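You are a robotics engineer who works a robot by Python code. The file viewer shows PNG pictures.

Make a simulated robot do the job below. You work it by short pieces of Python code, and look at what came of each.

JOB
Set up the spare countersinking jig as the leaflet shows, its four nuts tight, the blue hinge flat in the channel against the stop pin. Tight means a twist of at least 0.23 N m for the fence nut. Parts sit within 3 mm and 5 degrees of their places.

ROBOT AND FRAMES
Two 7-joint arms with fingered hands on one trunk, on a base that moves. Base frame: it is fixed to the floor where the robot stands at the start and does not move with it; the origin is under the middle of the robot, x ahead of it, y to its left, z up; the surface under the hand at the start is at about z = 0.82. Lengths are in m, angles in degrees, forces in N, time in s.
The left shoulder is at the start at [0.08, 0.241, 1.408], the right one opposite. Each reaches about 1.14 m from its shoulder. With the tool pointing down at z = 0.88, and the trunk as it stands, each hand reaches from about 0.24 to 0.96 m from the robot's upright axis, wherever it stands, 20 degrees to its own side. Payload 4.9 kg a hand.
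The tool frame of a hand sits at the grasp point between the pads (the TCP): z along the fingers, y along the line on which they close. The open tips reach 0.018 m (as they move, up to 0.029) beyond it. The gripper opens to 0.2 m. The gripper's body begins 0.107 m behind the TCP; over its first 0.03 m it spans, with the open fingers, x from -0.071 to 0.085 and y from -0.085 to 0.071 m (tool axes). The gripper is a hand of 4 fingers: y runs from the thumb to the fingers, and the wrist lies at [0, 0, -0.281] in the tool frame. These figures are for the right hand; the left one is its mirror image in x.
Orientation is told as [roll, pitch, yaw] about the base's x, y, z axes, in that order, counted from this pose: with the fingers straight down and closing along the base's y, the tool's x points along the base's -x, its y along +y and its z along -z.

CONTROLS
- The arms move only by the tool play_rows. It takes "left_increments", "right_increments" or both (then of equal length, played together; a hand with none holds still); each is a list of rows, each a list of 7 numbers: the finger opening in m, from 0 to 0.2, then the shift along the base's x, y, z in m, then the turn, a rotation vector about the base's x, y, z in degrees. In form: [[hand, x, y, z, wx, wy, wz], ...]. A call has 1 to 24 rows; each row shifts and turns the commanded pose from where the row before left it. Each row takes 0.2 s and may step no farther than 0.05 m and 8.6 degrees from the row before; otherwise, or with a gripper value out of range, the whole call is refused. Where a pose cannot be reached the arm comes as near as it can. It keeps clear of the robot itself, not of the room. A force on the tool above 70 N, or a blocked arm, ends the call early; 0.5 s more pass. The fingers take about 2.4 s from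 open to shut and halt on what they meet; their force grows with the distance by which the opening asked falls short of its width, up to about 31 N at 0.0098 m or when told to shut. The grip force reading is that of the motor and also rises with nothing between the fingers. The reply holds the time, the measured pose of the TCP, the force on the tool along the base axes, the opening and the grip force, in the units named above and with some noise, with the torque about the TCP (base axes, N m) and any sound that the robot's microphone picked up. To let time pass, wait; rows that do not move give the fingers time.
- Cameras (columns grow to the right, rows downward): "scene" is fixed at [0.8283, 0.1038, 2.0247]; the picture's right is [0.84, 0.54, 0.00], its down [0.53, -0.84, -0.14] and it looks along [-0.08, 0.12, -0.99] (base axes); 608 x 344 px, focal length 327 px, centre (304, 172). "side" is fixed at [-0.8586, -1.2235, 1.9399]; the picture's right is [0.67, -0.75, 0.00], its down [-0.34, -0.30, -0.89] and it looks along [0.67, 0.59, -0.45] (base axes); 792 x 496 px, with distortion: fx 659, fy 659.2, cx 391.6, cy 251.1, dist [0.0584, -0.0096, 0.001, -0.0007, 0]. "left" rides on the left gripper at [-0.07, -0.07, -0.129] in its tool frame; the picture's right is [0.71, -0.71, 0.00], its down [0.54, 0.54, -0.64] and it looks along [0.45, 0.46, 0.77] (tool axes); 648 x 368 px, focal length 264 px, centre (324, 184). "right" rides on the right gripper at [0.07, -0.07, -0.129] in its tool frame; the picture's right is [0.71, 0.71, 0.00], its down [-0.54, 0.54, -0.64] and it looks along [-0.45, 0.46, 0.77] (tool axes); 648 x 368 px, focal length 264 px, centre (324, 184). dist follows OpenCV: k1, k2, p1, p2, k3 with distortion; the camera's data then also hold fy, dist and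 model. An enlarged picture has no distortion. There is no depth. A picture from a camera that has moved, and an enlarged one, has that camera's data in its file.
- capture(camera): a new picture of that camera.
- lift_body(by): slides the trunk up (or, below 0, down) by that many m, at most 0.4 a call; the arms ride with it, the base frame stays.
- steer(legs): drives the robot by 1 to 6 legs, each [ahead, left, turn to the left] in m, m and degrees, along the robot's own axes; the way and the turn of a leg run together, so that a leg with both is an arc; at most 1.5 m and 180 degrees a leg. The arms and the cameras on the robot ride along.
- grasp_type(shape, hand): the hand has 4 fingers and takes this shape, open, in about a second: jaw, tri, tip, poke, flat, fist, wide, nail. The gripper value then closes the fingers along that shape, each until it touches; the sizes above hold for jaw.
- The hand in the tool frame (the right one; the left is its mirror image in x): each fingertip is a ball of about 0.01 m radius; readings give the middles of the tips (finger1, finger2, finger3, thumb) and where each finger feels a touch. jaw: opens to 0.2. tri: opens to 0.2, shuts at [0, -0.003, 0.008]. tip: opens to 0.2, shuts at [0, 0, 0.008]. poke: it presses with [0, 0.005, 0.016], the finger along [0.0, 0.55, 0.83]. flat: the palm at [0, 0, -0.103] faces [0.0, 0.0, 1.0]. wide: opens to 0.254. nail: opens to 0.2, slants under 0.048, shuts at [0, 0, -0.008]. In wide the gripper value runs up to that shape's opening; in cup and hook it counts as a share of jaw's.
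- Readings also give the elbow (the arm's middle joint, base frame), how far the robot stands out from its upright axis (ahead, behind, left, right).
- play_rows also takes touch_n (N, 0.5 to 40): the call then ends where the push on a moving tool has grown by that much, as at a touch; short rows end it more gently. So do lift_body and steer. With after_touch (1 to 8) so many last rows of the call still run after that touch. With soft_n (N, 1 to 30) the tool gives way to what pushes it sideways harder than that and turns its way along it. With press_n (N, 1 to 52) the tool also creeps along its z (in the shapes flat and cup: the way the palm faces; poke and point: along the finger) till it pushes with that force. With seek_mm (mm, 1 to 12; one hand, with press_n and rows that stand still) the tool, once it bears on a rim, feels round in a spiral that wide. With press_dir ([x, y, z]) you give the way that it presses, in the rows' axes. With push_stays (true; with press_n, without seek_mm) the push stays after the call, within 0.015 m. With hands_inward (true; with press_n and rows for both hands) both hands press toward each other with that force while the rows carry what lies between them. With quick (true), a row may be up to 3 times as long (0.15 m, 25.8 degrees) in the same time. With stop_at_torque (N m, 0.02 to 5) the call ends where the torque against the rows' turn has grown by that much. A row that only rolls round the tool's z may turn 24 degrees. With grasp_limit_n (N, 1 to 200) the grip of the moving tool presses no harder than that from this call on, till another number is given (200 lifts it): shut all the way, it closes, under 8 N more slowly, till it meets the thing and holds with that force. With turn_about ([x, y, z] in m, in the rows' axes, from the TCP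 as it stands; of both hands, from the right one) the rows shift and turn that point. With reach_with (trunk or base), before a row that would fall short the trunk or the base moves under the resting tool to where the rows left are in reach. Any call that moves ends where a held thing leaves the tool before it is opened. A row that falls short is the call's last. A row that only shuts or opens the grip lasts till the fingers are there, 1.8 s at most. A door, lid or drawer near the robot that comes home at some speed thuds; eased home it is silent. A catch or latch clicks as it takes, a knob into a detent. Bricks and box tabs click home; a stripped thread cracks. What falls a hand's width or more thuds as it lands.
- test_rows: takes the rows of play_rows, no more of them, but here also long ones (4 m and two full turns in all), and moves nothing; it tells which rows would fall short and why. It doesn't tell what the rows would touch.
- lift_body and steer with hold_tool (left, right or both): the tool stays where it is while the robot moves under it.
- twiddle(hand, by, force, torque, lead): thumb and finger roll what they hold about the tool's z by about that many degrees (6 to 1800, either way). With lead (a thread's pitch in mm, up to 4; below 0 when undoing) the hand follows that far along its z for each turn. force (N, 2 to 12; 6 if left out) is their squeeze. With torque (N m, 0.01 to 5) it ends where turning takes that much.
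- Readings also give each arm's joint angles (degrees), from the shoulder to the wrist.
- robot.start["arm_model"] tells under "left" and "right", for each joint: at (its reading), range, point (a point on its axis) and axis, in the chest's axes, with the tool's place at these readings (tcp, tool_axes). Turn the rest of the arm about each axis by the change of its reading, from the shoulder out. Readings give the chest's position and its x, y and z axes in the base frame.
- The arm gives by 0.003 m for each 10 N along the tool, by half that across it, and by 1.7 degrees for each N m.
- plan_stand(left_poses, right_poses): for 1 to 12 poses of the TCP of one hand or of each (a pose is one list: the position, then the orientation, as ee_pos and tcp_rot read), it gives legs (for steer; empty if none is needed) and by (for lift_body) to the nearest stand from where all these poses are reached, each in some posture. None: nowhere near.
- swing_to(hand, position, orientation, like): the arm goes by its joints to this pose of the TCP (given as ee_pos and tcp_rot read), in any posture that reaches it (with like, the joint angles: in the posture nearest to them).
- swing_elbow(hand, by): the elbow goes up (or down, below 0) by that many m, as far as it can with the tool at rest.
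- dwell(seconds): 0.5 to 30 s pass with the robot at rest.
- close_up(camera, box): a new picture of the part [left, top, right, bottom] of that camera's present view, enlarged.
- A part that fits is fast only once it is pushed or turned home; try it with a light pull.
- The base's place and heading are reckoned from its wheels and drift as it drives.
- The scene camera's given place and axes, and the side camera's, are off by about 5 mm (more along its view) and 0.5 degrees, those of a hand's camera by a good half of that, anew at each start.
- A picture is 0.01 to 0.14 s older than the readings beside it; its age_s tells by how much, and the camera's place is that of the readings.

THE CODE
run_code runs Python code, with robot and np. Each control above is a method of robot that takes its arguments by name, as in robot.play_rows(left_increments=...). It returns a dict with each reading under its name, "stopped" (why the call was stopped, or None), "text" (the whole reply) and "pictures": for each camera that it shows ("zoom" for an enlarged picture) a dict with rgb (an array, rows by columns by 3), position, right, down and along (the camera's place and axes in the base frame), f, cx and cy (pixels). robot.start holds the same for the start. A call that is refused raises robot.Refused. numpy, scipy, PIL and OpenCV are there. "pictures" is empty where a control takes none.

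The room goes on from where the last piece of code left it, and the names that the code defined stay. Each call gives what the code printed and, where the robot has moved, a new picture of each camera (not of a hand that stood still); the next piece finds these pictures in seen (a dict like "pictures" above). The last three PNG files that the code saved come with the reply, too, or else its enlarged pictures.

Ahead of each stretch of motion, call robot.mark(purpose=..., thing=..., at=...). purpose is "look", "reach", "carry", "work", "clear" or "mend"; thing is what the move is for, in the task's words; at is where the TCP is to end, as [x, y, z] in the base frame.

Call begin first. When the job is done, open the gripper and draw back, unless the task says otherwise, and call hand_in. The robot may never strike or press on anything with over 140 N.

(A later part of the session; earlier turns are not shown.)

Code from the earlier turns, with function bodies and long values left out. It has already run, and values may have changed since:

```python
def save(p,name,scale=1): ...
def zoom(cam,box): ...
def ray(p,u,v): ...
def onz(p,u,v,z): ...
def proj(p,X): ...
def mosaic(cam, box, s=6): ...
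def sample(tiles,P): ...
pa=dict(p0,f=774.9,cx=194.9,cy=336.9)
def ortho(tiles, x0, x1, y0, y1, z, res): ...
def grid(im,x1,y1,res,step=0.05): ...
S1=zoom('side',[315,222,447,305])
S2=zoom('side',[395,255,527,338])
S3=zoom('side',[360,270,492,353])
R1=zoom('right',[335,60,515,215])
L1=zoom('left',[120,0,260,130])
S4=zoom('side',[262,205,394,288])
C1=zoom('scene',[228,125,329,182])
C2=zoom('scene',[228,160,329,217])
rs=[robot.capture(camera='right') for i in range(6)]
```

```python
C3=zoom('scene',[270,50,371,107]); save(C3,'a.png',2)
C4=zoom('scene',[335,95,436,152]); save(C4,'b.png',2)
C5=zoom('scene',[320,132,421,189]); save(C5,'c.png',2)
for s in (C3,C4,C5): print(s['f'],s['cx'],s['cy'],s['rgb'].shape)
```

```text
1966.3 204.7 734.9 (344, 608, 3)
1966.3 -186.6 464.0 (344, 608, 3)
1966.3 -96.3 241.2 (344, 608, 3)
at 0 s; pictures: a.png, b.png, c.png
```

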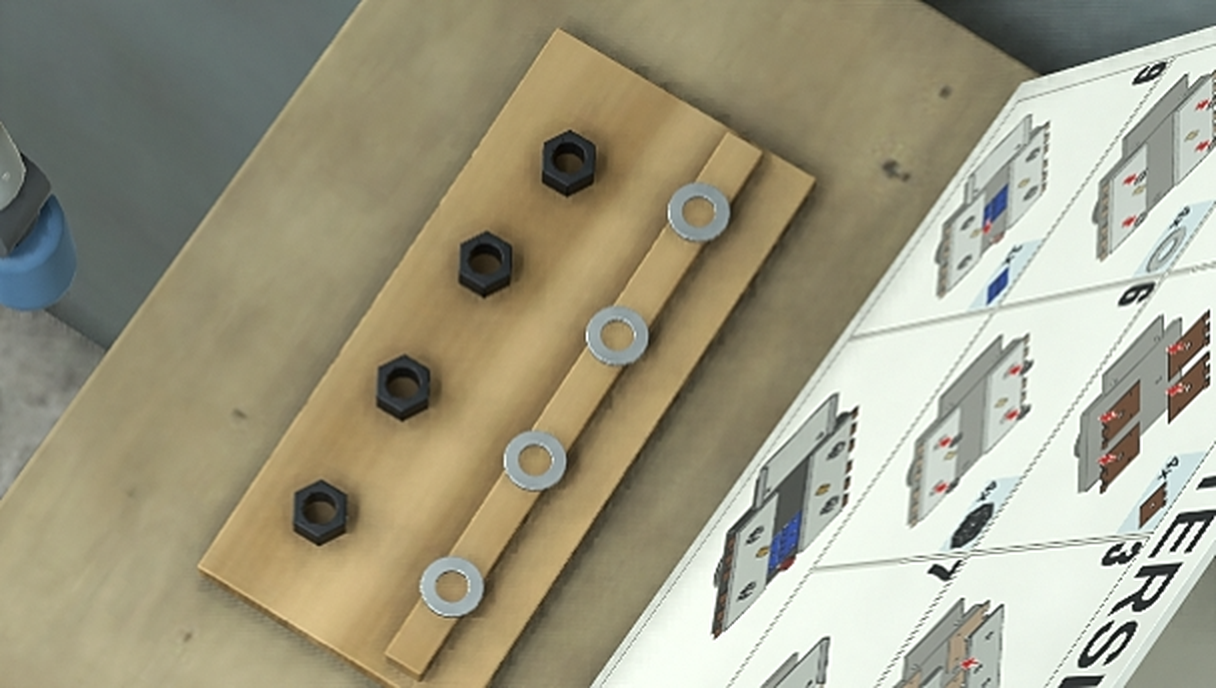

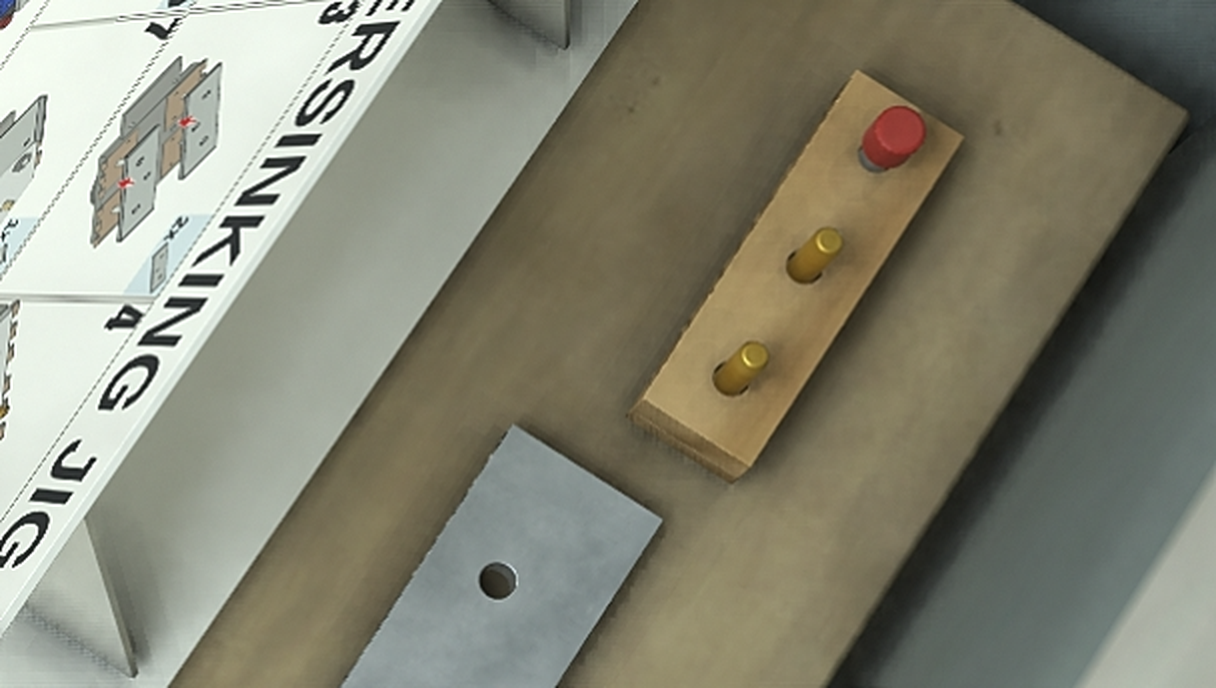

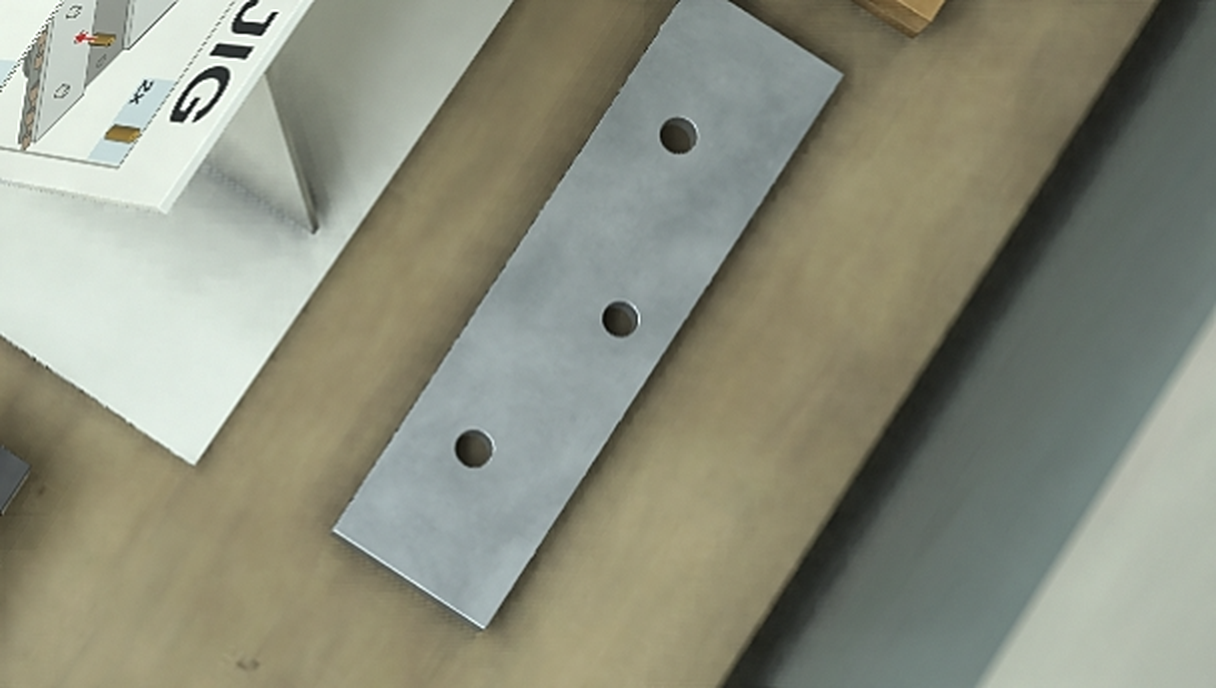

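```python
C6=zoom('scene',[185,258,286,315]); save(C6,'a.png',2)
R2=zoom('right',[210,0,410,113]); save(R2,'b.png',2)
C7=zoom('scene',[195,185,296,242]); save(C7,'c.png',2)
for s in (C6,R2,C7): print(s['f'],s['cx'],s['cy'],s['rgb'].shape)
```

```text
1966.3 716.4 -517.3 (344, 608, 3)
855.9 369.4 596.2 (368, 648, 3)
1966.3 656.2 -77.8 (344, 608, 3)
at 0 s; pictures: a.png, b.png, c.png
```

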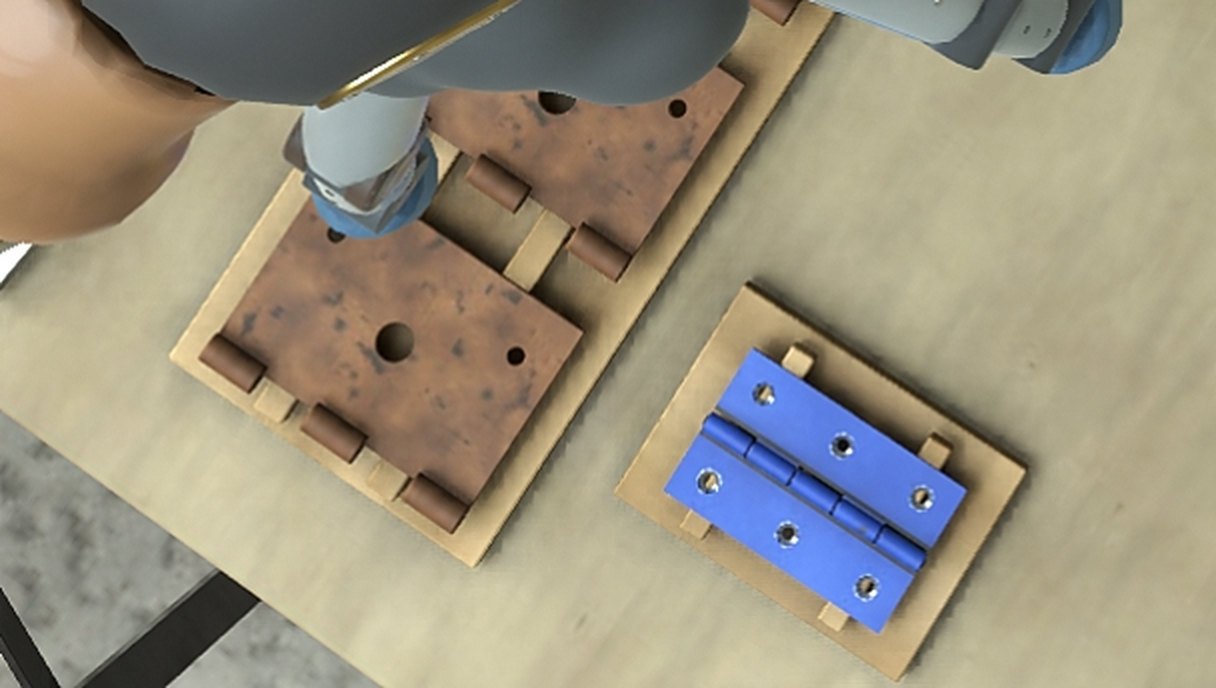

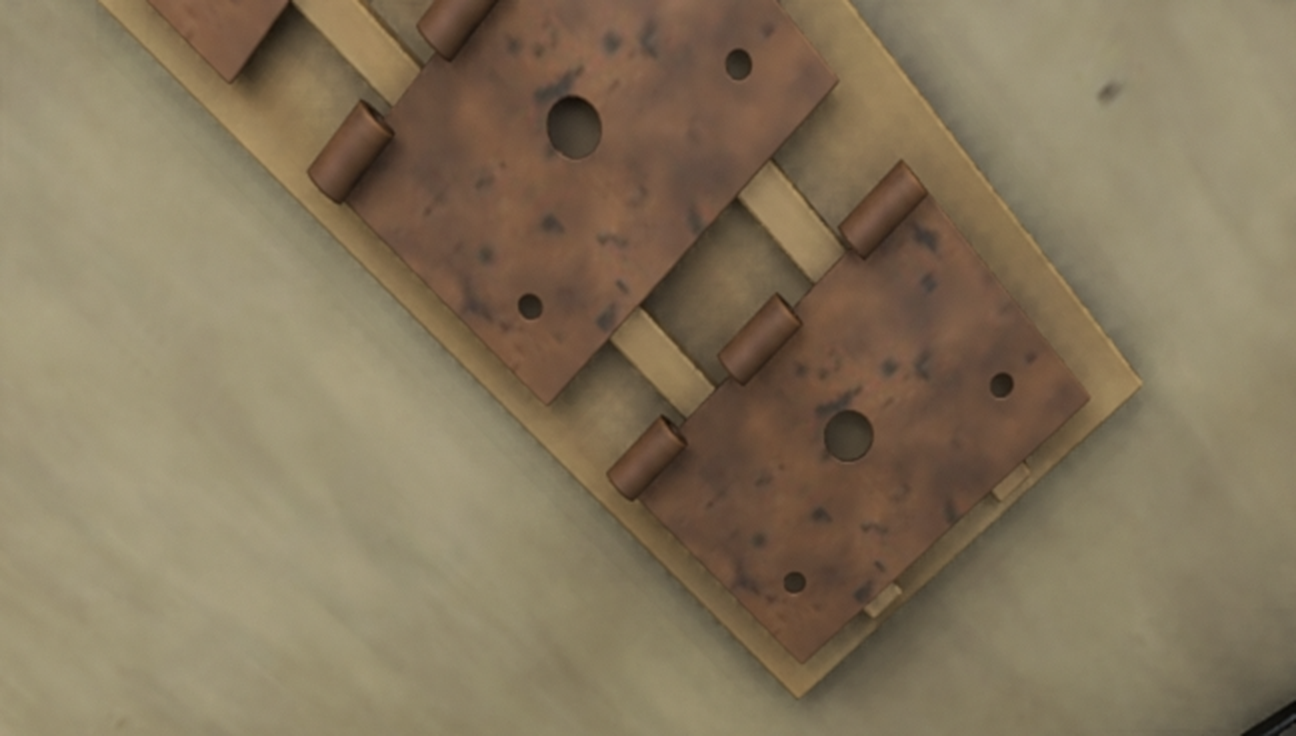

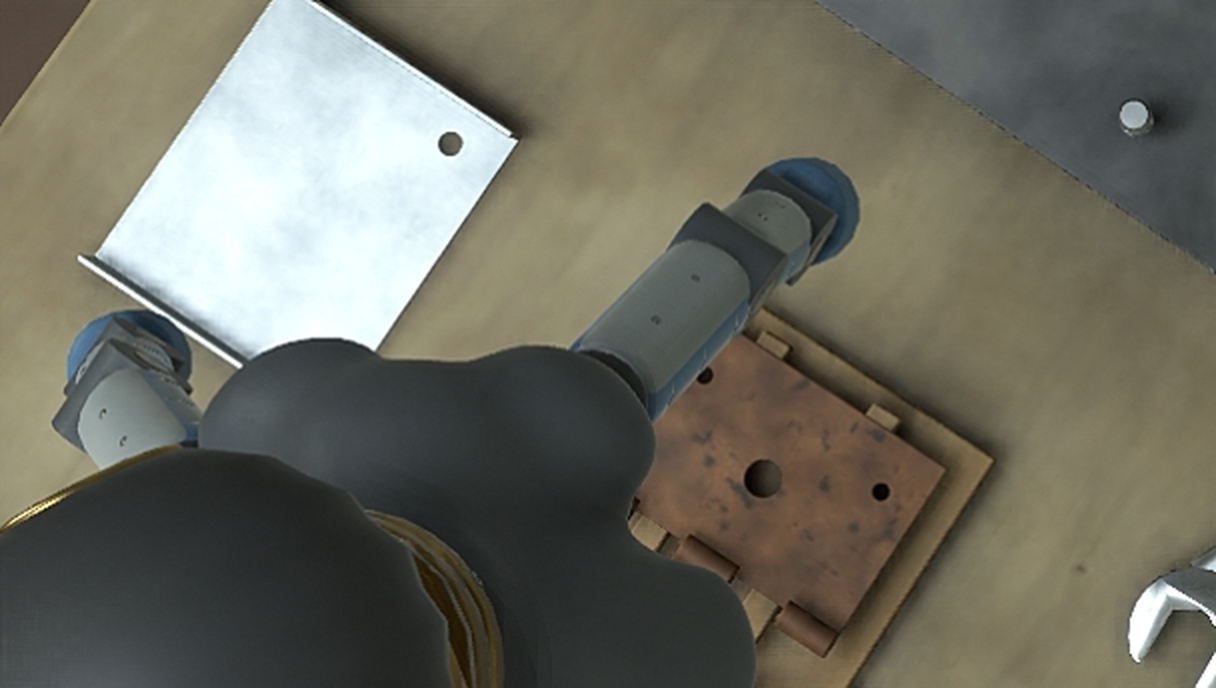

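```python
from scipy.spatial.transform import Rotation as Rot
from scipy.optimize import least_squares
OBS=[]  # dict(cam,stand,shot,pic,name,u,v,sig)
def lite(p): return {k:v for k,v in p.items() if k!='rgb'}
def add(cam,p,pts,scale=2,shot=0,stand=0,sig=0.7):
    for n,(u,v) in pts.items():
        OBS.append(dict(cam=cam,pic=lite(p),name=n,u=(u+0.5)/scale,v=(v+0.5)/scale,shot=shot,stand=stand,sig=sig))
add('side',S1,dict(hL=(641,357),hR=(841,446),hS=(951,303),sNL=(459,332),sNR=(737,456),sFL=(742,207),sFR=(1019,323),cNL=(285,436),cNR=(675,617),cFL=(801,206),cFR=(1187,366),pL=(339,482),pR=(520,567),tL=(911,881),eL=(195,553),eR=(432,668),f3=(589,18),f2=(747,55),f1=(842,121),k1=(1006,254),k2=(516,868),k3=(1149,861)))
add('side',S2,dict(l1h=(360,293),l1a=(246,314),l1b=(388,235),l2h=(595,393),l2a=(478,415),l2b=(619,333),l3h=(843,500),l3a=(724,523),l3b=(865,436),l4h=(1094,608),l4a=(975,633),l4b=(1114,541),b1=(481,664),b2=(686,735),b3=(812,852),g1=(1162,413),g2=(1216,377),g3=(1271,341),g4=(1250,448),g5=(1305,411),g6=(1360,375),rNL=(125,346),rNR=(1108,783),rFR=(1341,621)))
add('side',S4,dict(n1=(400,552),n2=(295,504),w1=(520,496),w2=(415,450),w3=(313,404),w4=(214,359),qNR=(415,638),qFR=(655,533)))
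add('scene',C1,dict(hL=(762,457),sNL=(624,289),sNR=(400,607),sFL=(959,510),cNL=(539,154),cNR=(231,596),cFL=(1136,551),pL=(404,233),pR=(259,436),eL=(306,126),eR=(118,388),k2=(36,513)))
add('scene',C2,dict(hR=(604,266),hS=(938,320),sFR=(737,414),cFR=(834,581),tL=(53,444),k1=(1027,462)))
add('scene',C3,dict(n1=(320,508),n2=(403,383),n3=(485,260),n4=(569,158),w1=(451,586),w2=(534,460),w3=(617,335),w4=(698,211),qNR=(198,567),qNL=(558,29)))
add('scene',C5,dict(f1=(474,448),f2=(621,319),f3=(678,135)))
add('scene',C6,dict(l4h=(394,341),l4b=(515,355),l3b=(677,108),g1=(763,393),g2=(842,445),g3=(922,497),g4=(708,481),g5=(787,534),g6=(867,586),rNR=(170,355),rFR=(474,566)))
add('scene',C7,dict(l1h=(763,478),l1b=(881,491)))
add('right',R1,dict(hR=(618,371),hL=(733,512),hS=(468,578),sNR=(786,261),sFR=(461,481),sFL=(630,657),cNR=(876,66),cFR=(305,481),cFL=(543,705),k1=(339,544)))
add('right',R2,dict(l1h=(848,435),l1a=(1001,384),l1b=(794,582),l2h=(574,127),l2a=(738,64),l2b=(530,306),rNL=(1141,382),k3=(1108,92)))
add('left',L1,dict(n1=(741,88),n2=(640,252),n3=(551,399),n4=(466,503),qNR=(921,47),qNL=(515,657)))
GROUPS={'plate':['hL','hR','hS','cNL','cNR','cFL','cFR'],'stud':['sNL','sNR','sFL','sFR'],'leaf':['l%d%s'%(i,s) for i in range(1,5) for s in 'hab'],'bar':['f1','f2','f3','b1','b2','b3'],'nut':['n1','n2','n3','n4'],'wash':['w1','w2','w3','w4'],'hinge':['g%d'%i for i in range(1,7)],'table':['k1','k2','k3'],'pin':['pL','pR'],'ext':['eL','eR'],'rack':['rNL','rNR','rFR'],'q':['qNR','qNL','qFR']}
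CAL={c:np.zeros(6) for c in ('scene','side','left','right')}
STAND={0:np.zeros(3)}
SHOT={}
PTS={}
def Rz(a): c,s=np.cos(a),np.sin(a); return np.array([[c,-s,0],[s,c,0],[0,0,1.]])
def campose(p,cal,stand=None,shot=None):
    R=np.stack([p['right'],p['down'],p['along']],1).astype(float)
    U,_,Vt=np.linalg.svd(R); R=U@Vt
    o=np.array(p['position'],float)+R@cal[:3]; R=R@Rot.from_rotvec(cal[3:]).as_matrix()
    if shot is not None:
        o=o+shot[:3]; R=Rot.from_rotvec(shot[3:]).as_matrix()@R
    if stand is not None:
        Q=Rz(stand[2]); o=Q@o+np.array([stand[0],stand[1],0]); R=Q@R
    return o,R
def tri0(obs):
    A=np.zeros((3,3));b=np.zeros(3)
    for ob in obs:
        o,d=ray(ob['pic'],ob['u'],ob['v']); M=np.eye(3)-np.outer(d,d); A+=M;b+=M@o
    A[2,2]+=1e-4;b[2]+=1e-4*0.84
    return np.linalg.solve(A,b)
SHOTSIG=(0.0004,np.radians(0.08))
EXTRA=[]
def bundle(verbose=True):
    names=sorted({o['name'] for o in OBS}); cams=list(CAL); stands=[s for s in STAND if s!=0]
    shots=sorted({(o['cam'],o['shot']) for o in OBS if o['cam'] in('left','right')},key=str)
    for n in names:
        if n not in PTS: PTS[n]=tri0([o for o in OBS if o['name']==n])
    gs=[g for g in GROUPS if any(n in names for n in GROUPS[g])]
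    x0=np.concatenate([PTS[n] for n in names]+[CAL[c] for c in cams]+[STAND[s] for s in stands]+[SHOT.get(s,np.zeros(6)) for s in shots]+[[np.mean([PTS[n][2] for n in GROUPS[g] if n in names])] for g in gs])
    ni={n:i for i,n in enumerate(names)}
    batches={}
    for o in OBS: batches.setdefault((o['cam'],o['shot'],o['stand'],tuple(np.round(o['pic']['position'],6)),tuple(o['pic']['along'])),[]).append(o)
    B=[]
    for k,os_ in batches.items():
        B.append((k,os_[0]['pic'],np.array([ni[o['name']] for o in os_]),np.array([[(o['u']-o['pic']['cx'])/o['pic']['f'],(o['v']-o['pic']['cy'])/o['pic']['f']] for o in os_]),np.array([o['pic']['f']/o['sig'] for o in os_]),os_))
    def unpack(x):
        i=3*len(names); P=x[:i].reshape(-1,3); cal={}; st={0:np.zeros(3)}; sh={}
        for c in cams: cal[c]=x[i:i+6]; i+=6
        for s in stands: st[s]=x[i:i+3]; i+=3
        for s in shots: sh[s]=x[i:i+6]; i+=6
        return P,cal,st,sh,x[i:]
    def res(x):
        P,cal,st,sh,gz=unpack(x); r=[]
        for k,pic,idx,xy,w,_ in B:
            hand=k[0] in('left','right')
            o,R=campose(pic,cal[k[0]],st[k[2]] if hand else None,sh[(k[0],k[1])] if hand else None)
            c=(P[idx]-o)@R; r.append(((c[:,:2]/c[:,2:]-xy)*w[:,None]).ravel())
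        for c in cams:
            s=0.6 if c in('left','right') else 1
            r.append(cal[c][:3]/(s*np.array([.004,.004,.007]))); r.append(cal[c][3:]/(s*np.radians(0.4)))
        for s in stands: r.append(st[s]/np.array([.02,.02,.03]))
        for s in shots: r.append(sh[s][:3]/SHOTSIG[0]); r.append(sh[s][3:]/SHOTSIG[1])
        for g,z in zip(gs,gz): r.append(np.array([(P[ni[n],2]-z)/0.0002 for n in GROUPS[g] if n in ni]))
        r.append((P[:,2]-0.84)/0.2)
        for f in EXTRA: r.append(np.atleast_1d(f(lambda n:P[ni[n]],cal,st)))
        return np.concatenate(r)
    sol=least_squares(res,x0,loss='soft_l1',f_scale=2.0,x_scale=0.001)
    P,cal,st,sh,gz=unpack(sol.x)
    for n in names: PTS[n]=P[ni[n]].copy()
    CAL.update(cal); STAND.update(st); SHOT.update(sh)
    r=res(sol.x); i=0; bad=[]
    for k,pic,idx,xy,w,os_ in B:
        for o in os_:
            e=r[i:i+2]; i+=2
            if np.hypot(*e)>2.5: bad.append((o['cam'],o['shot'],o['name'],np.round(e,1).tolist()))
    if verbose:
        print('rms',np.sqrt(np.mean(r[:i]**2)),'bad',bad)
        for c in cams: print(c,np.round(CAL[c][:3]*1000,2),np.round(np.degrees(CAL[c][3:]),3))
        for s in stands: print('stand',s,STAND[s][:2]*1000,np.degrees(STAND[s][2]))
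        print({g:round(z,4) for g,z in zip(gs,gz)})
    return sol
np.set_printoptions(precision=4,suppress=True,linewidth=160)
sol=bundle()
for n in PTS: print(n,PTS[n])
```

```text
rms 7.712074930505336 bad [('side', 0, 'k1', [57.1, 105.9])]
scene [ 2.68 -1.64 -6.33] [0.291 0.069 0.225]
side [ 0.61 -2.17  1.46] [ 0.034  0.066 -0.162]
left [ 1.03 -0.64  0.94] [0.116 0.092 0.076]
right [ 0.27 -0.84  0.83] [ 0.024 -0.045  0.043]
{'plate': np.float64(0.8656), 'stud': np.float64(0.8898), 'leaf': np.float64(0.8375), 'bar': np.float64(0.8294), 'nut': np.float64(0.8357), 'wash': np.float64(0.8371), 'hinge': np.float64(0.8373), 'table': np.float64(0.8203), 'pin': np.float64(0.8728), 'ext': np.float64(0.863), 'rack': np.float64(0.8265), 'q': np.float64(0.8272)}
b1 [ 0.5754 -0.1366  0.8294]
b2 [ 0.5837 -0.1982  0.8294]
b3 [ 0.5607 -0.2557  0.8294]
cFL [0.7922 0.2918 0.8656]
cFR [0.7878 0.13   0.8656]
cNL [0.5742 0.2988 0.8655]
cNR [0.5699 0.1363 0.8656]
eL [0.5087 0.2687 0.863 ]
eR [0.5058 0.1702 0.863 ]
f1 [0.9046 0.3761 0.8294]
f2 [0.9224 0.4354 0.8294]
f3 [0.9079 0.4954 0.8294]
g1 [ 0.7957 -0.2034  0.8373]
g2 [ 0.8231 -0.2032  0.8373]
g3 [ 0.8508 -0.2031  0.8372]
g4 [ 0.7958 -0.2324  0.8373]
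g5 [ 0.8233 -0.2324  0.8373]
g6 [ 0.8509 -0.2323  0.8372]
hL [0.682  0.2562 0.8656]
hR [0.6796 0.1723 0.8655]
hS [0.7726 0.2115 0.8655]
k1 [0.8167 0.1939 0.8204]
k2 [0.4941 0.1264 0.8203]
k3 [ 0.616  -0.002   0.8202]
l1a [0.6679 0.0219 0.8375]
l1b [0.7317 0.0214 0.8375]
l1h [0.6996 0.0058 0.8375]
l2a [ 0.667  -0.0627  0.8375]
l2b [ 0.7307 -0.0634  0.8375]
l2h [ 0.6987 -0.079   0.8375]
l3a [ 0.666  -0.1487  0.8375]
l3b [ 0.7297 -0.1498  0.8375]
l3h [ 0.6975 -0.1655  0.8375]
l4a [ 0.6648 -0.2323  0.8375]
l4b [ 0.7287 -0.233   0.8375]
l4h [ 0.6965 -0.2486  0.8375]
n1 [0.5469 0.5032 0.8357]
n2 [0.547  0.5529 0.8357]
n3 [0.5469 0.6024 0.8357]
n4 [0.5512 0.6461 0.8357]
pL [0.5546 0.2556 0.8728]
pR [0.5522 0.1803 0.8729]
qFR [0.6203 0.4672 0.8272]
qNL [0.5225 0.6869 0.8272]
qNR [0.5225 0.4687 0.8272]
rFR [ 0.7509 -0.2918  0.8264]
rNL [0.6456 0.0477 0.8265]
rNR [ 0.6421 -0.2907  0.8265]
sFL [0.7427 0.2704 0.8897]
sFR [0.7392 0.1549 0.8898]
sNL [0.6232 0.274  0.8898]
sNR [0.6195 0.1586 0.8898]
tL [0.5606 0.0382 0.8217]
w1 [0.5964 0.503  0.8371]
w2 [0.5963 0.5528 0.8371]
w3 [0.5966 0.6028 0.8371]
w4 [0.5967 0.6525 0.8371]
at 0 s; pictures: none, as the robot has not moved
```

```python
OBS[:]=[o for o in OBS if not(o['cam']=='side' and o['name']=='k1')]
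sol=bundle()
CURSTAND=0
def cp(cam,p,stand=None,shot=None):
    "corrected picture (world frame)"
    hand=cam in('left','right')
    o,R=campose(p,CAL[cam],STAND[CURSTAND if stand is None else stand] if hand else None,SHOT.get((cam,shot)) if shot is not None else None)
    q=dict(p); q.update(position=o,right=R[:,0],down=R[:,1],along=R[:,2]); return q
sc=cp('scene',robot.start['pictures']['scene'])
A=cp('scene',pa)
print('table corners',onz(A,222,2,0.82),onz(A,502,174,0.82))
print('leaflet bottom',onz(A,172,265,0.825),onz(A,272,332,0.822),onz(A,411,126,0.822))
# leaflet top right corner lies in plane y of bottom right corner
def onplane(p,u,v,ax,val):
    o,d=ray(p,u,v); return o+d*(val-o[ax])/d[ax]
print('leaflet TR',onplane(A,270,284,1,0.332),'TL',onplane(A,443,26,1,0.745))
# left wall: floor line
lf=cp('left',robot.start['pictures']['left'])
for uv in [(265,68),(350,148),(465,258)]: print('left cam floor line',onz(lf,*uv,0))
for uv in [(250,62),(275,80)]: print('scene floor line',onz(sc,*uv,0))
Z=zoom('side',[420,330,600,496]); save(Z,'b.png',1)
Z2=zoom('side',[180,300,440,496]); save(Z2,'c.png',1)
Z3=zoom('scene',[380,0,608,140]); save(Z3,'a.png',1)
print(Z3['f'],Z3['cx'],Z3['cy'])
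print(robot.test_rows(right_increments=[[0.1,0,0.1,-0.2,0,0,45]]))
```

```text
rms 0.32844914415518967 bad []
scene [ 1.85 -1.62 -6.95] [0.291 0.122 0.22 ]
side [0.59 0.17 2.14] [ 0.112  0.069 -0.202]
left [ 0.9  -0.51  0.34] [0.111 0.079 0.059]
right [ 0.23 -0.2   0.56] [ 0.024 -0.058  0.04 ]
{'plate': np.float64(0.8664), 'stud': np.float64(0.8906), 'leaf': np.float64(0.8383), 'bar': np.float64(0.8307), 'nut': np.float64(0.8365), 'wash': np.float64(0.8379), 'hinge': np.float64(0.8382), 'table': np.float64(0.8206), 'pin': np.float64(0.8735), 'ext': np.float64(0.8636), 'rack': np.float64(0.8272), 'q': np.float64(0.8279)}
table corners [0.4689 0.7666 0.82  ] [1.0159 0.7534 0.82  ]
leaflet bottom [0.6428 0.3364 0.825 ] [0.8342 0.3298 0.822 ] [0.849  0.7446 0.822 ]
leaflet TR [0.7994 0.332  1.0824] TL [0.8114 0.745  1.0898]
left cam floor line [0.4044 0.7982 0.    ]
left cam floor line [-0.1845  0.8066  0.    ]
left cam floor line [-1.6234  0.838   0.    ]
scene floor line [-0.0234  0.7939  0.    ]
scene floor line [0.1849 0.7767 0.    ]
802.6 -139.0 422.6
{'stopped': None, 'text': 'every row is in reach\nright fingertips at the last pose, as now bent (base frame): [[0.626, -0.005, 0.914], [0.626, 0.149, 0.914], [0.78, 0.149, 0.914], [0.781, -0.006, 0.914]]', 'every row is in reach': '', 'right fingertips at the last pose, as now bent (base frame)': [[0.626, -0.005, 0.914], [0.626, 0.149, 0.914], [0.78, 0.149, 0.914], [0.781, -0.006, 0.914]], 'pictures': {}}
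at 0 s; pictures: scene, side, b.png, c.png, a.png
```

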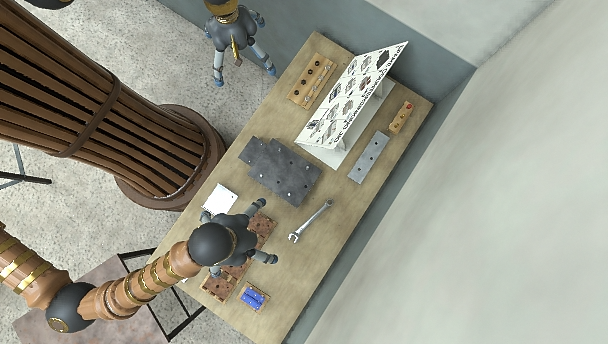

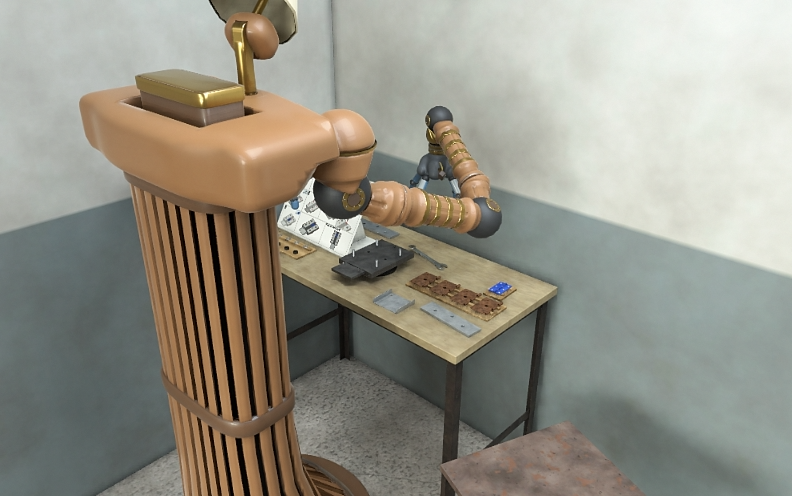

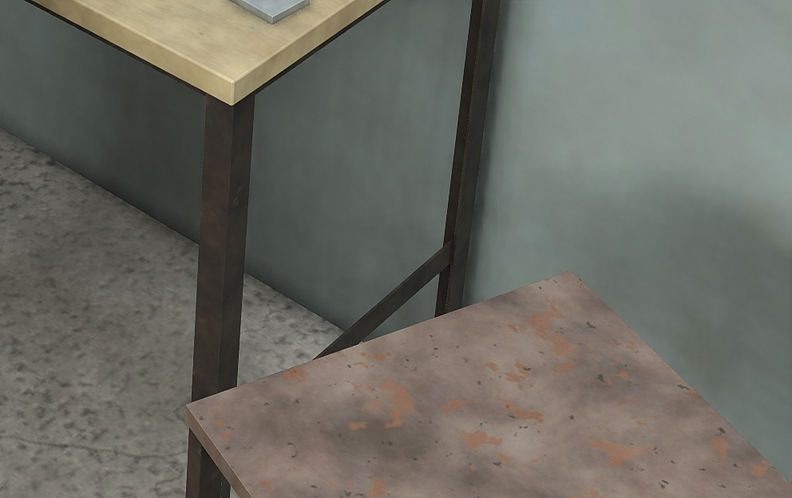

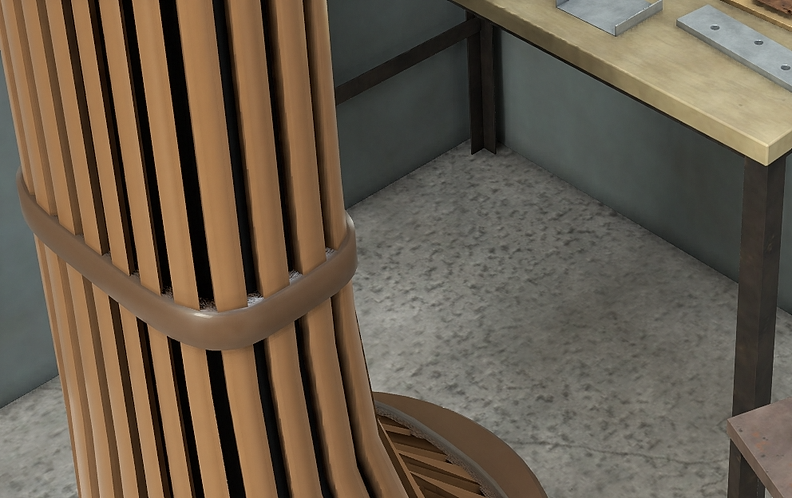

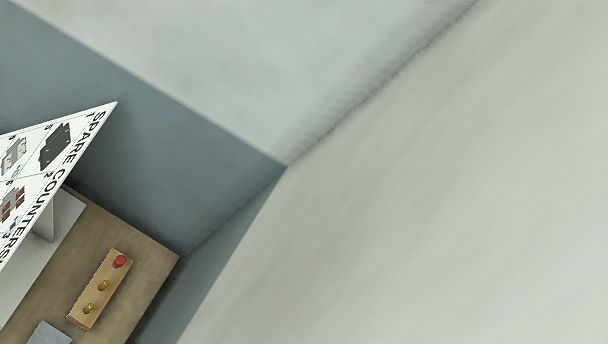

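```python
H1=zoom('scene',[180,190,290,285]); save(H1,'a.png',2)
H2=zoom('scene',[185,0,295,92]); save(H2,'b.png',2)
H3=zoom('side',[370,100,502,215]); save(H3,'c.png',2)
for s in (H1,H2,H3): print(s['f'],s['cx'],s['cy'],s['rgb'].shape)
```

```text
1182.7 553.9 -65.2 (344, 608, 3)
1221.3 543.3 643.1 (344, 608, 3)
2863.6 203.2 654.8 (498, 792, 3)
at 0 s; pictures: a.png, b.png, c.png
```

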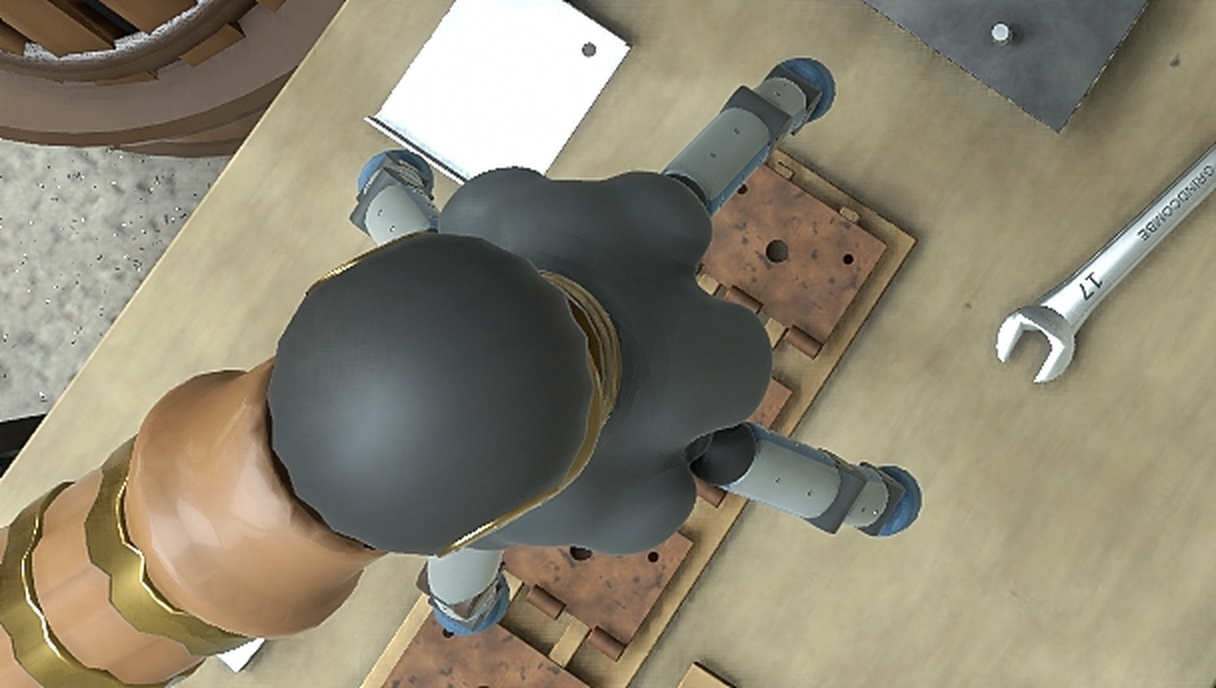

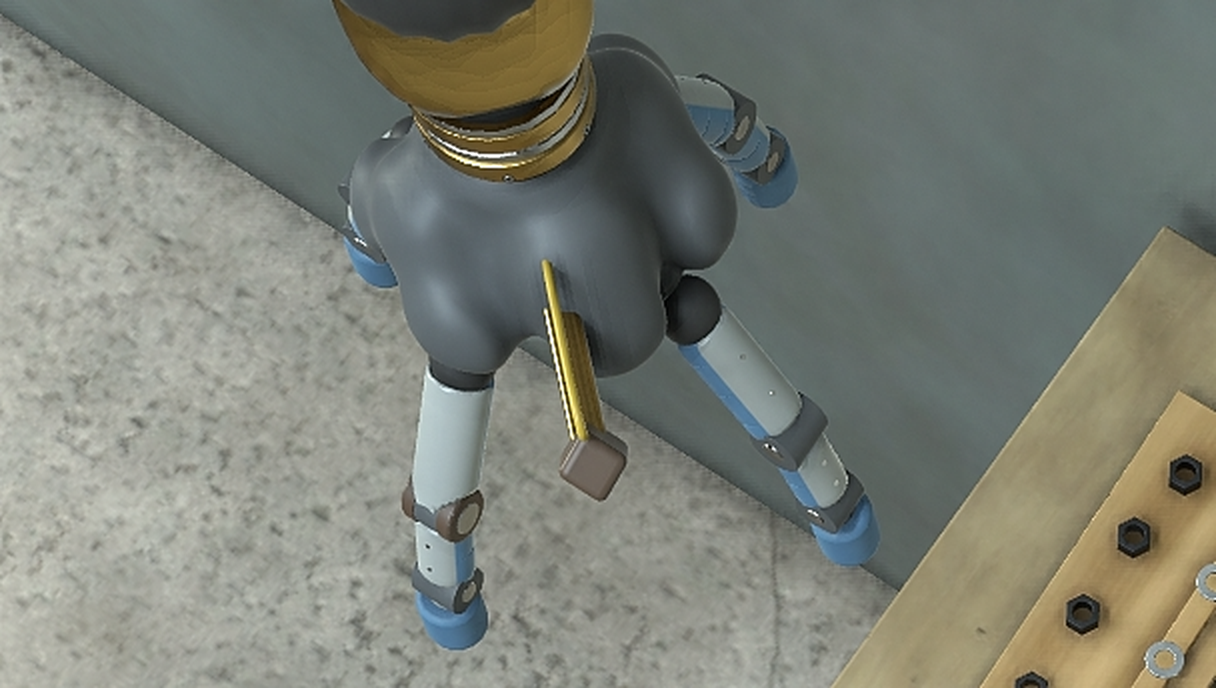

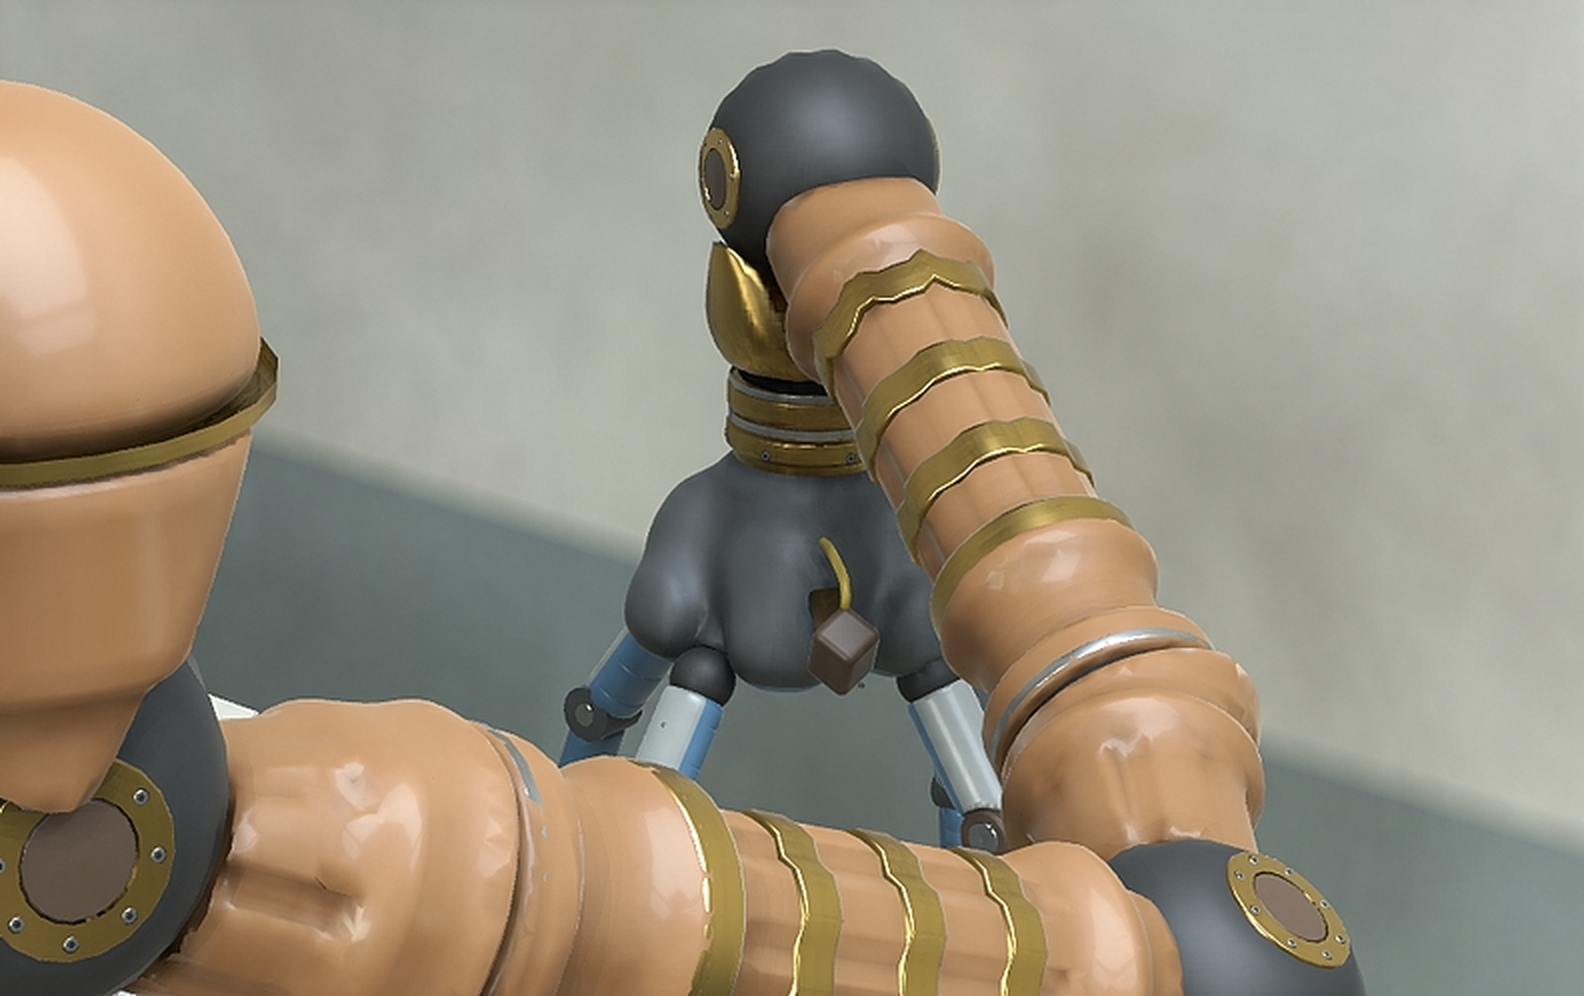

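```python
AM=robot.start['arm_model']
def fk(hand,q,chest=None,axes=None):
    m=AM[hand]; R=np.eye(3); t=np.zeros(3); pts=[]
    for i in range(7):
        p=np.array(m['point'][i]); a=np.array(m['axis'][i]); a=a/np.linalg.norm(a)
        pts.append(R@p+t)
        Ri=Rot.from_rotvec(a*np.radians(q[i]-m['at'][i])).as_matrix()
        t=t+R@(p-Ri@p); R=R@Ri
    tcp=R@np.array(m['tcp'])+t; Rt=R@np.array(m['tool_axes']).T
    c=np.array([0.0056,0.0029,1.4078]) if chest is None else np.array(chest)
    A=np.array(robot.start['chest axes']).T if axes is None else np.array(axes).T
    return A@tcp+c, A@Rt, np.array(pts)@A.T+c
R0=np.diag([-1.,1,-1])
def rpy2R(rpy): return Rot.from_euler('xyz',rpy,degrees=True).as_matrix()@R0
def R2rpy(R): return Rot.from_matrix(R@R0.T).as_euler('xyz',degrees=True)
for h in ('left','right'):
    p,R,pts=fk(h,AM[h]['at']); print(p,R2rpy(R),np.linalg.norm(pts[3]-pts[1]),np.linalg.norm(pts[5]-pts[3]))
def ik(hand,pos,R,q0,chest=None,elbow=None,wq=1e-4):
    lo,hi=np.array(AM[hand]['range']).T
    def f(q):
        p,Rt,pts=fk(hand,q,chest)
        r=[(p-pos)*100,Rot.from_matrix(Rt@R.T).as_rotvec()*30,(q-q0)*wq]
        if elbow is not None: r.append([(pts[3][2]-elbow)*3])
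        return np.concatenate(r)
    s=least_squares(f,np.clip(q0,lo+0.1,hi-0.1),bounds=(lo,hi))
    p,Rt,pts=fk(hand,s.x,chest)
    return s.x,np.linalg.norm(p-pos),pts
qL0=np.array(AM['left']['at']); qR0=np.array(AM['right']['at'])
ch=[0.2056,0.0029,1.4078]
qn=np.array([20,80,-70,90,70,-100,-30.])
for nm,pos,yaw in [('farbar',(0.909,0.436,0.84),-45),('pin',(0.93,0.665,0.87),-45),('dowel',(0.93,0.575,0.87),-45),('w4',(0.597,0.6525,0.846),90),('w1',(0.597,0.503,0.846),90),('sNL',(0.623,0.274,0.89),0),('sFR',(0.739,0.155,0.89),0)]:
    for ez in (1.2,1.35,1.5):
        q,e,pts=ik('left',np.array(pos),rpy2R([0,0,yaw]),qn,ch,ez); print(nm,np.round(q),round(e,4),pts[3])
print(robot.plan_stand(left_poses=[[0.93,0.665,0.87,0,0,-45],[0.909,0.436,0.84,0,0,-45],[0.547,0.5,0.84,0,0,0],[0.62,0.16,0.89,0,0,0]],right_poses=[[0.57,-0.197,0.84,0,0,45],[0.7427,0.27,0.89,0,0,90],[0.53,0,0.84,0,0,0]])['text'])
```

```text
[0.4003 0.4256 1.1248] [ 0.043  -0.1547  0.0201] 0.4491042677802646 0.41492395788717246
[ 0.7002 -0.0287  1.1236] [ 0.0286 -0.1719  0.0058] 0.4491444154530952 0.41483869674115736
farbar [ 59.  63. -94.  79.  64. -81.  68.] 0.0 [0.5206 0.5585 1.2   ]
farbar [  51.   86. -124.   79.   92.  -56.   74.] 0.0 [0.5876 0.5635 1.35  ]
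farbar [  38.   98. -147.   79.  119.  -38.   67.] 0.0001 [0.6449 0.5021 1.4339]
pin [ 56.  60. -66.  49.  52. -87.  33.] 0.0 [0.5354 0.5468 1.2   ]
pin [  52.   86. -129.   49.  115.  -59.   36.] 0.0 [0.5781 0.5723 1.3499]
pin [  46.   91. -147.   49.  136.  -52.   30.] 0.0001 [0.6057 0.5497 1.3827]
dowel [ 59.  61. -79.  64.  60. -86.  48.] 0.0 [0.5183 0.5603 1.2   ]
dowel [  55.   85. -121.   64.  100.  -60.   53.] 0.0 [0.5662 0.5827 1.35  ]
dowel [  44.   96. -147.   64.  131.  -45.   44.] 0.0001 [0.6172 0.5379 1.4208]
w4 [ 104.   76. -115.  105.   68.  -70. -172.] 0.0002 [0.2123 0.6668 1.2812]
w4 [  98.   86. -124.  105.   75.  -59. -168.] 0.0 [0.2489 0.6856 1.35  ]
w4 [  81.  103. -147.  105.   91.  -32. -164.] 0.0 [0.3747 0.6751 1.4763]
w1 [ 106.   65. -116.  121.   55.  -83. -157.] 0.0 [0.21   0.6332 1.2   ]
w1 [  92.   86. -129.  121.   64.  -60. -142.] 0.0 [0.2992 0.6863 1.35  ]
w1 [  73.  103. -147.  121.   67.  -35. -127.] 0.0 [0.4306 0.6595 1.4731]
sNL [  42.  107. -146.  133.   58.  -39. -172.] 0.0005 [0.6204 0.5176 1.5059]
sNL [  42.  107. -146.  133.   58.  -39. -172.] 0.0002 [0.6209 0.5166 1.5069]
sNL [  42.  107. -147.  133.   58.  -38. -172.] 0.0 [0.6214 0.5156 1.508 ]
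sFR [  19.  110. -147.  119.   77.  -32. -172.] 0.0056 [0.696  0.3638 1.5252]
sFR [  19.  110. -147.  119.   77.  -32. -172.] 0.0056 [0.696  0.3638 1.5254]
sFR [  19.  110. -147.  119.   77.  -32. -172.] 0.0056 [0.6959 0.3638 1.5256]
legs: [[0.225, 0.3, 0.0]]
by: 0.0
at 0 s; pictures: scene, side
```

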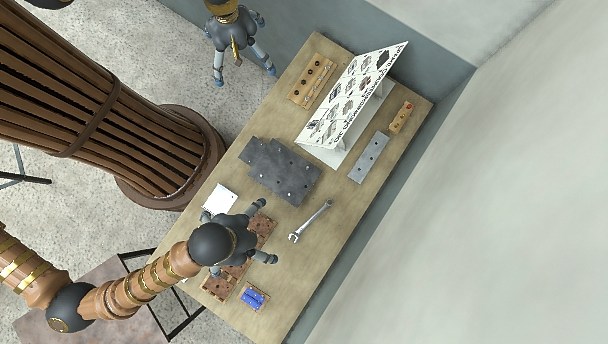

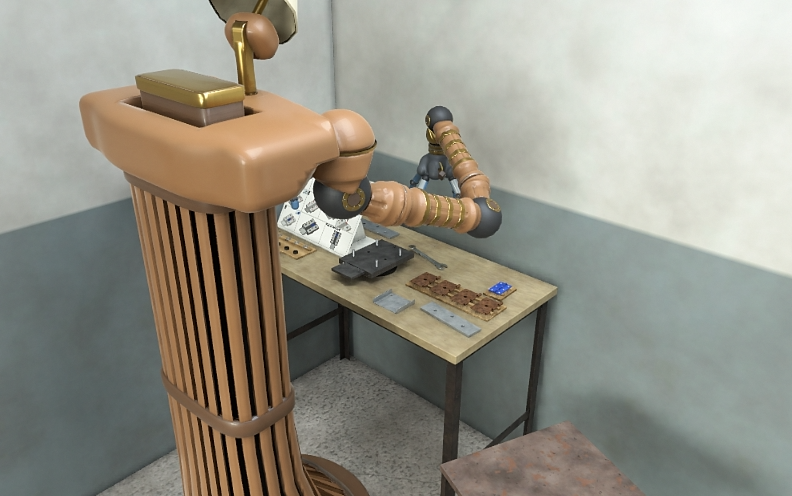

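```python
def pathcheck(hand,qa,qb,chest=None,show=True):
    out=[]
    pa_,_,_=fk(hand,qa,chest); pb_,_,_=fk(hand,qb,chest)
    for s in np.linspace(0,1,11):
        q=qa+(qb-qa)*s; p,R,pts=fk(hand,q,chest)
        t=np.clip((p-pa_)@(pb_-pa_)/max(1e-9,(pb_-pa_)@(pb_-pa_)),0,1); dev=np.linalg.norm(p-(pa_+t*(pb_-pa_)))
        out.append((dev,p[2]))
        if show: print(round(s,1),'tcp',p,'dev',round(dev,3),'elbow',pts[3],'wrist',pts[5],'toolz',R[:,2])
    return np.array(out)
for pos,yaw,ez in [((0.40,0.45,1.15),-45,1.32),((0.5,0.45,1.15),-45,1.32),((0.55,0.40,1.2),-45,1.35),((0.35,0.45,1.12),-45,1.3)]:
    q,e,pts=ik('left',np.array(pos),rpy2R([0,0,yaw]),np.array([80,80,-100,120,70,-90,80.]),None,ez)
    print(pos,np.round(q),e,pts[3])
    o=pathcheck('left',qL0,q,show=pos[0]in(0.40,0.55)); print(o[:,0].max(),o[:,1].min())
```

```text
(0.4, 0.45, 1.15) [  96.   78.  -80.  139.   89. -106.   86.] 8.857579968813424e-09 [0.0742 0.6817 1.32  ]
0.0 tcp [0.4003 0.4256 1.1248] dev 0.0 elbow [0.0991 0.6557 1.2357] wrist [0.3996 0.4254 1.4055] toolz [ 0.0027  0.0008 -1.    ]
0.1 tcp [0.3061 0.3612 1.0196] dev 0.155 elbow [-0.0083  0.5813  1.1282] wrist [0.3557 0.4528 1.2803] toolz [-0.1764 -0.3263 -0.9287]
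0.2 tcp [0.2763 0.243  0.9868] dev 0.26 elbow [-0.0557  0.4643  1.0425] wrist [0.327  0.4218 1.1971] toolz [-0.1803 -0.6371 -0.7494]
0.3 tcp [0.3149 0.134  1.0221] dev 0.321 elbow [-0.0304  0.3462  0.9855] wrist [0.3392 0.3697 1.1726] toolz [-0.0866 -0.8397 -0.5362]
0.4 tcp [0.387  0.074  1.1031] dev 0.353 elbow [0.0541 0.2681 0.9605] wrist [0.3814 0.3349 1.2066] toolz [ 0.0202 -0.9293 -0.3689]
0.5 tcp [0.453  0.0654 1.1964] dev 0.371 elbow [0.1643 0.2556 0.9671] wrist [0.4228 0.3308 1.2828] toolz [ 0.1077 -0.9454 -0.3076]
0.6 tcp [0.4947 0.0895 1.2688] dev 0.378 elbow [0.2595 0.311  1.0022] wrist [0.4412 0.3443 1.3737] toolz [ 0.1908 -0.9077 -0.3737]
0.7 tcp [0.5162 0.1344 1.2971] dev 0.358 elbow [0.3059 0.4148 1.0607] wrist [0.4381 0.3567 1.4497] toolz [ 0.2781 -0.7921 -0.5434]
0.8 tcp [0.5213 0.2063 1.2757] dev 0.292 elbow [0.2861 0.5341 1.1367] wrist [0.43   0.366  1.4877] toolz [ 0.3257 -0.5688 -0.7553]
0.9 tcp [0.4938 0.3159 1.2176] dev 0.171 elbow [0.2023 0.6327 1.2247] wrist [0.4236 0.3908 1.4789] toolz [ 0.2501 -0.2668 -0.9308]
1.0 tcp [0.4  0.45 1.15] dev 0.0 elbow [0.0742 0.6817 1.32  ] wrist [0.4001 0.45   1.4307] toolz [ 0.  0. -1.]
0.3776193471115106 0.9867514346323714
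(0.5, 0.45, 1.15) [  84.   78.  -79.  125.   86. -106.   85.] 6.859049563155089e-09 [0.1681 0.6729 1.32  ]
0.40623842666050075 0.97375756649367
(0.55, 0.4, 1.2) [  73.   81.  -74.  120.   90. -108.   91.] 8.75917076459166e-09 [0.2488 0.6536 1.35  ]
0.0 tcp [0.4003 0.4256 1.1248] dev 0.0 elbow [0.0991 0.6557 1.2357] wrist [0.3996 0.4254 1.4055] toolz [ 0.0027  0.0008 -1.    ]
0.1 tcp [0.3161 0.3603 1.0163] dev 0.152 elbow [0.006  0.5834 1.1265] wrist [0.3704 0.4526 1.2758] toolz [-0.1931 -0.3287 -0.9245]
0.2 tcp [0.2859 0.2415 0.9748] dev 0.264 elbow [-0.0349  0.4718  1.0401] wrist [0.3518 0.4198 1.1813] toolz [-0.2347 -0.6353 -0.7358]
0.3 tcp [0.3174 0.1231 0.9999] dev 0.338 elbow [-0.0113  0.3555  0.9834] wrist [0.3712 0.3578 1.1441] toolz [-0.1917 -0.8363 -0.5138]
0.4 tcp [0.3855 0.0443 1.0736] dev 0.384 elbow [0.0681 0.2697 0.96  ] wrist [0.4243 0.3051 1.1699] toolz [-0.1379 -0.9292 -0.3429]
0.5 tcp [0.4562 0.0147 1.1667] dev 0.396 elbow [0.1779 0.2391 0.9697] wrist [0.4838 0.2824 1.2466] toolz [-0.098  -0.9536 -0.2847]
0.6 tcp [0.5101 0.023  1.2473] dev 0.382 elbow [0.2847 0.2707 1.0093] wrist [0.5239 0.2847 1.348 ] toolz [-0.049  -0.9322 -0.3587]
0.7 tcp [0.5476 0.058  1.2912] dev 0.354 elbow [0.3577 0.3537 1.0733] wrist [0.5388 0.2946 1.442 ] toolz [ 0.0319 -0.8431 -0.5369]
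0.8 tcp [0.5758 0.1241 1.2895] dev 0.291 elbow [0.3772 0.4643 1.1555] wrist [0.5424 0.3053 1.5013] toolz [ 0.1191 -0.6456 -0.7544]
0.9 tcp [0.5867 0.2366 1.2511] dev 0.175 elbow [0.3378 0.5733 1.2495] wrist [0.5489 0.3316 1.5125] toolz [ 0.1349 -0.3385 -0.9313]
1.0 tcp [0.55 0.4  1.2 ] dev 0.0 elbow [0.2488 0.6536 1.35  ] wrist [0.5501 0.4    1.4807] toolz [ 0.  0. -1.]
0.39595412080476217 0.9748114009395542
(0.35, 0.45, 1.12) [ 104.   76.  -85.  145.   86. -105.   84.] 8.926695186374365e-09 [0.0145 0.6723 1.3   ]
0.3641953290934477 0.9875482579415673
at 0 s; pictures: none, as the robot has not moved
```

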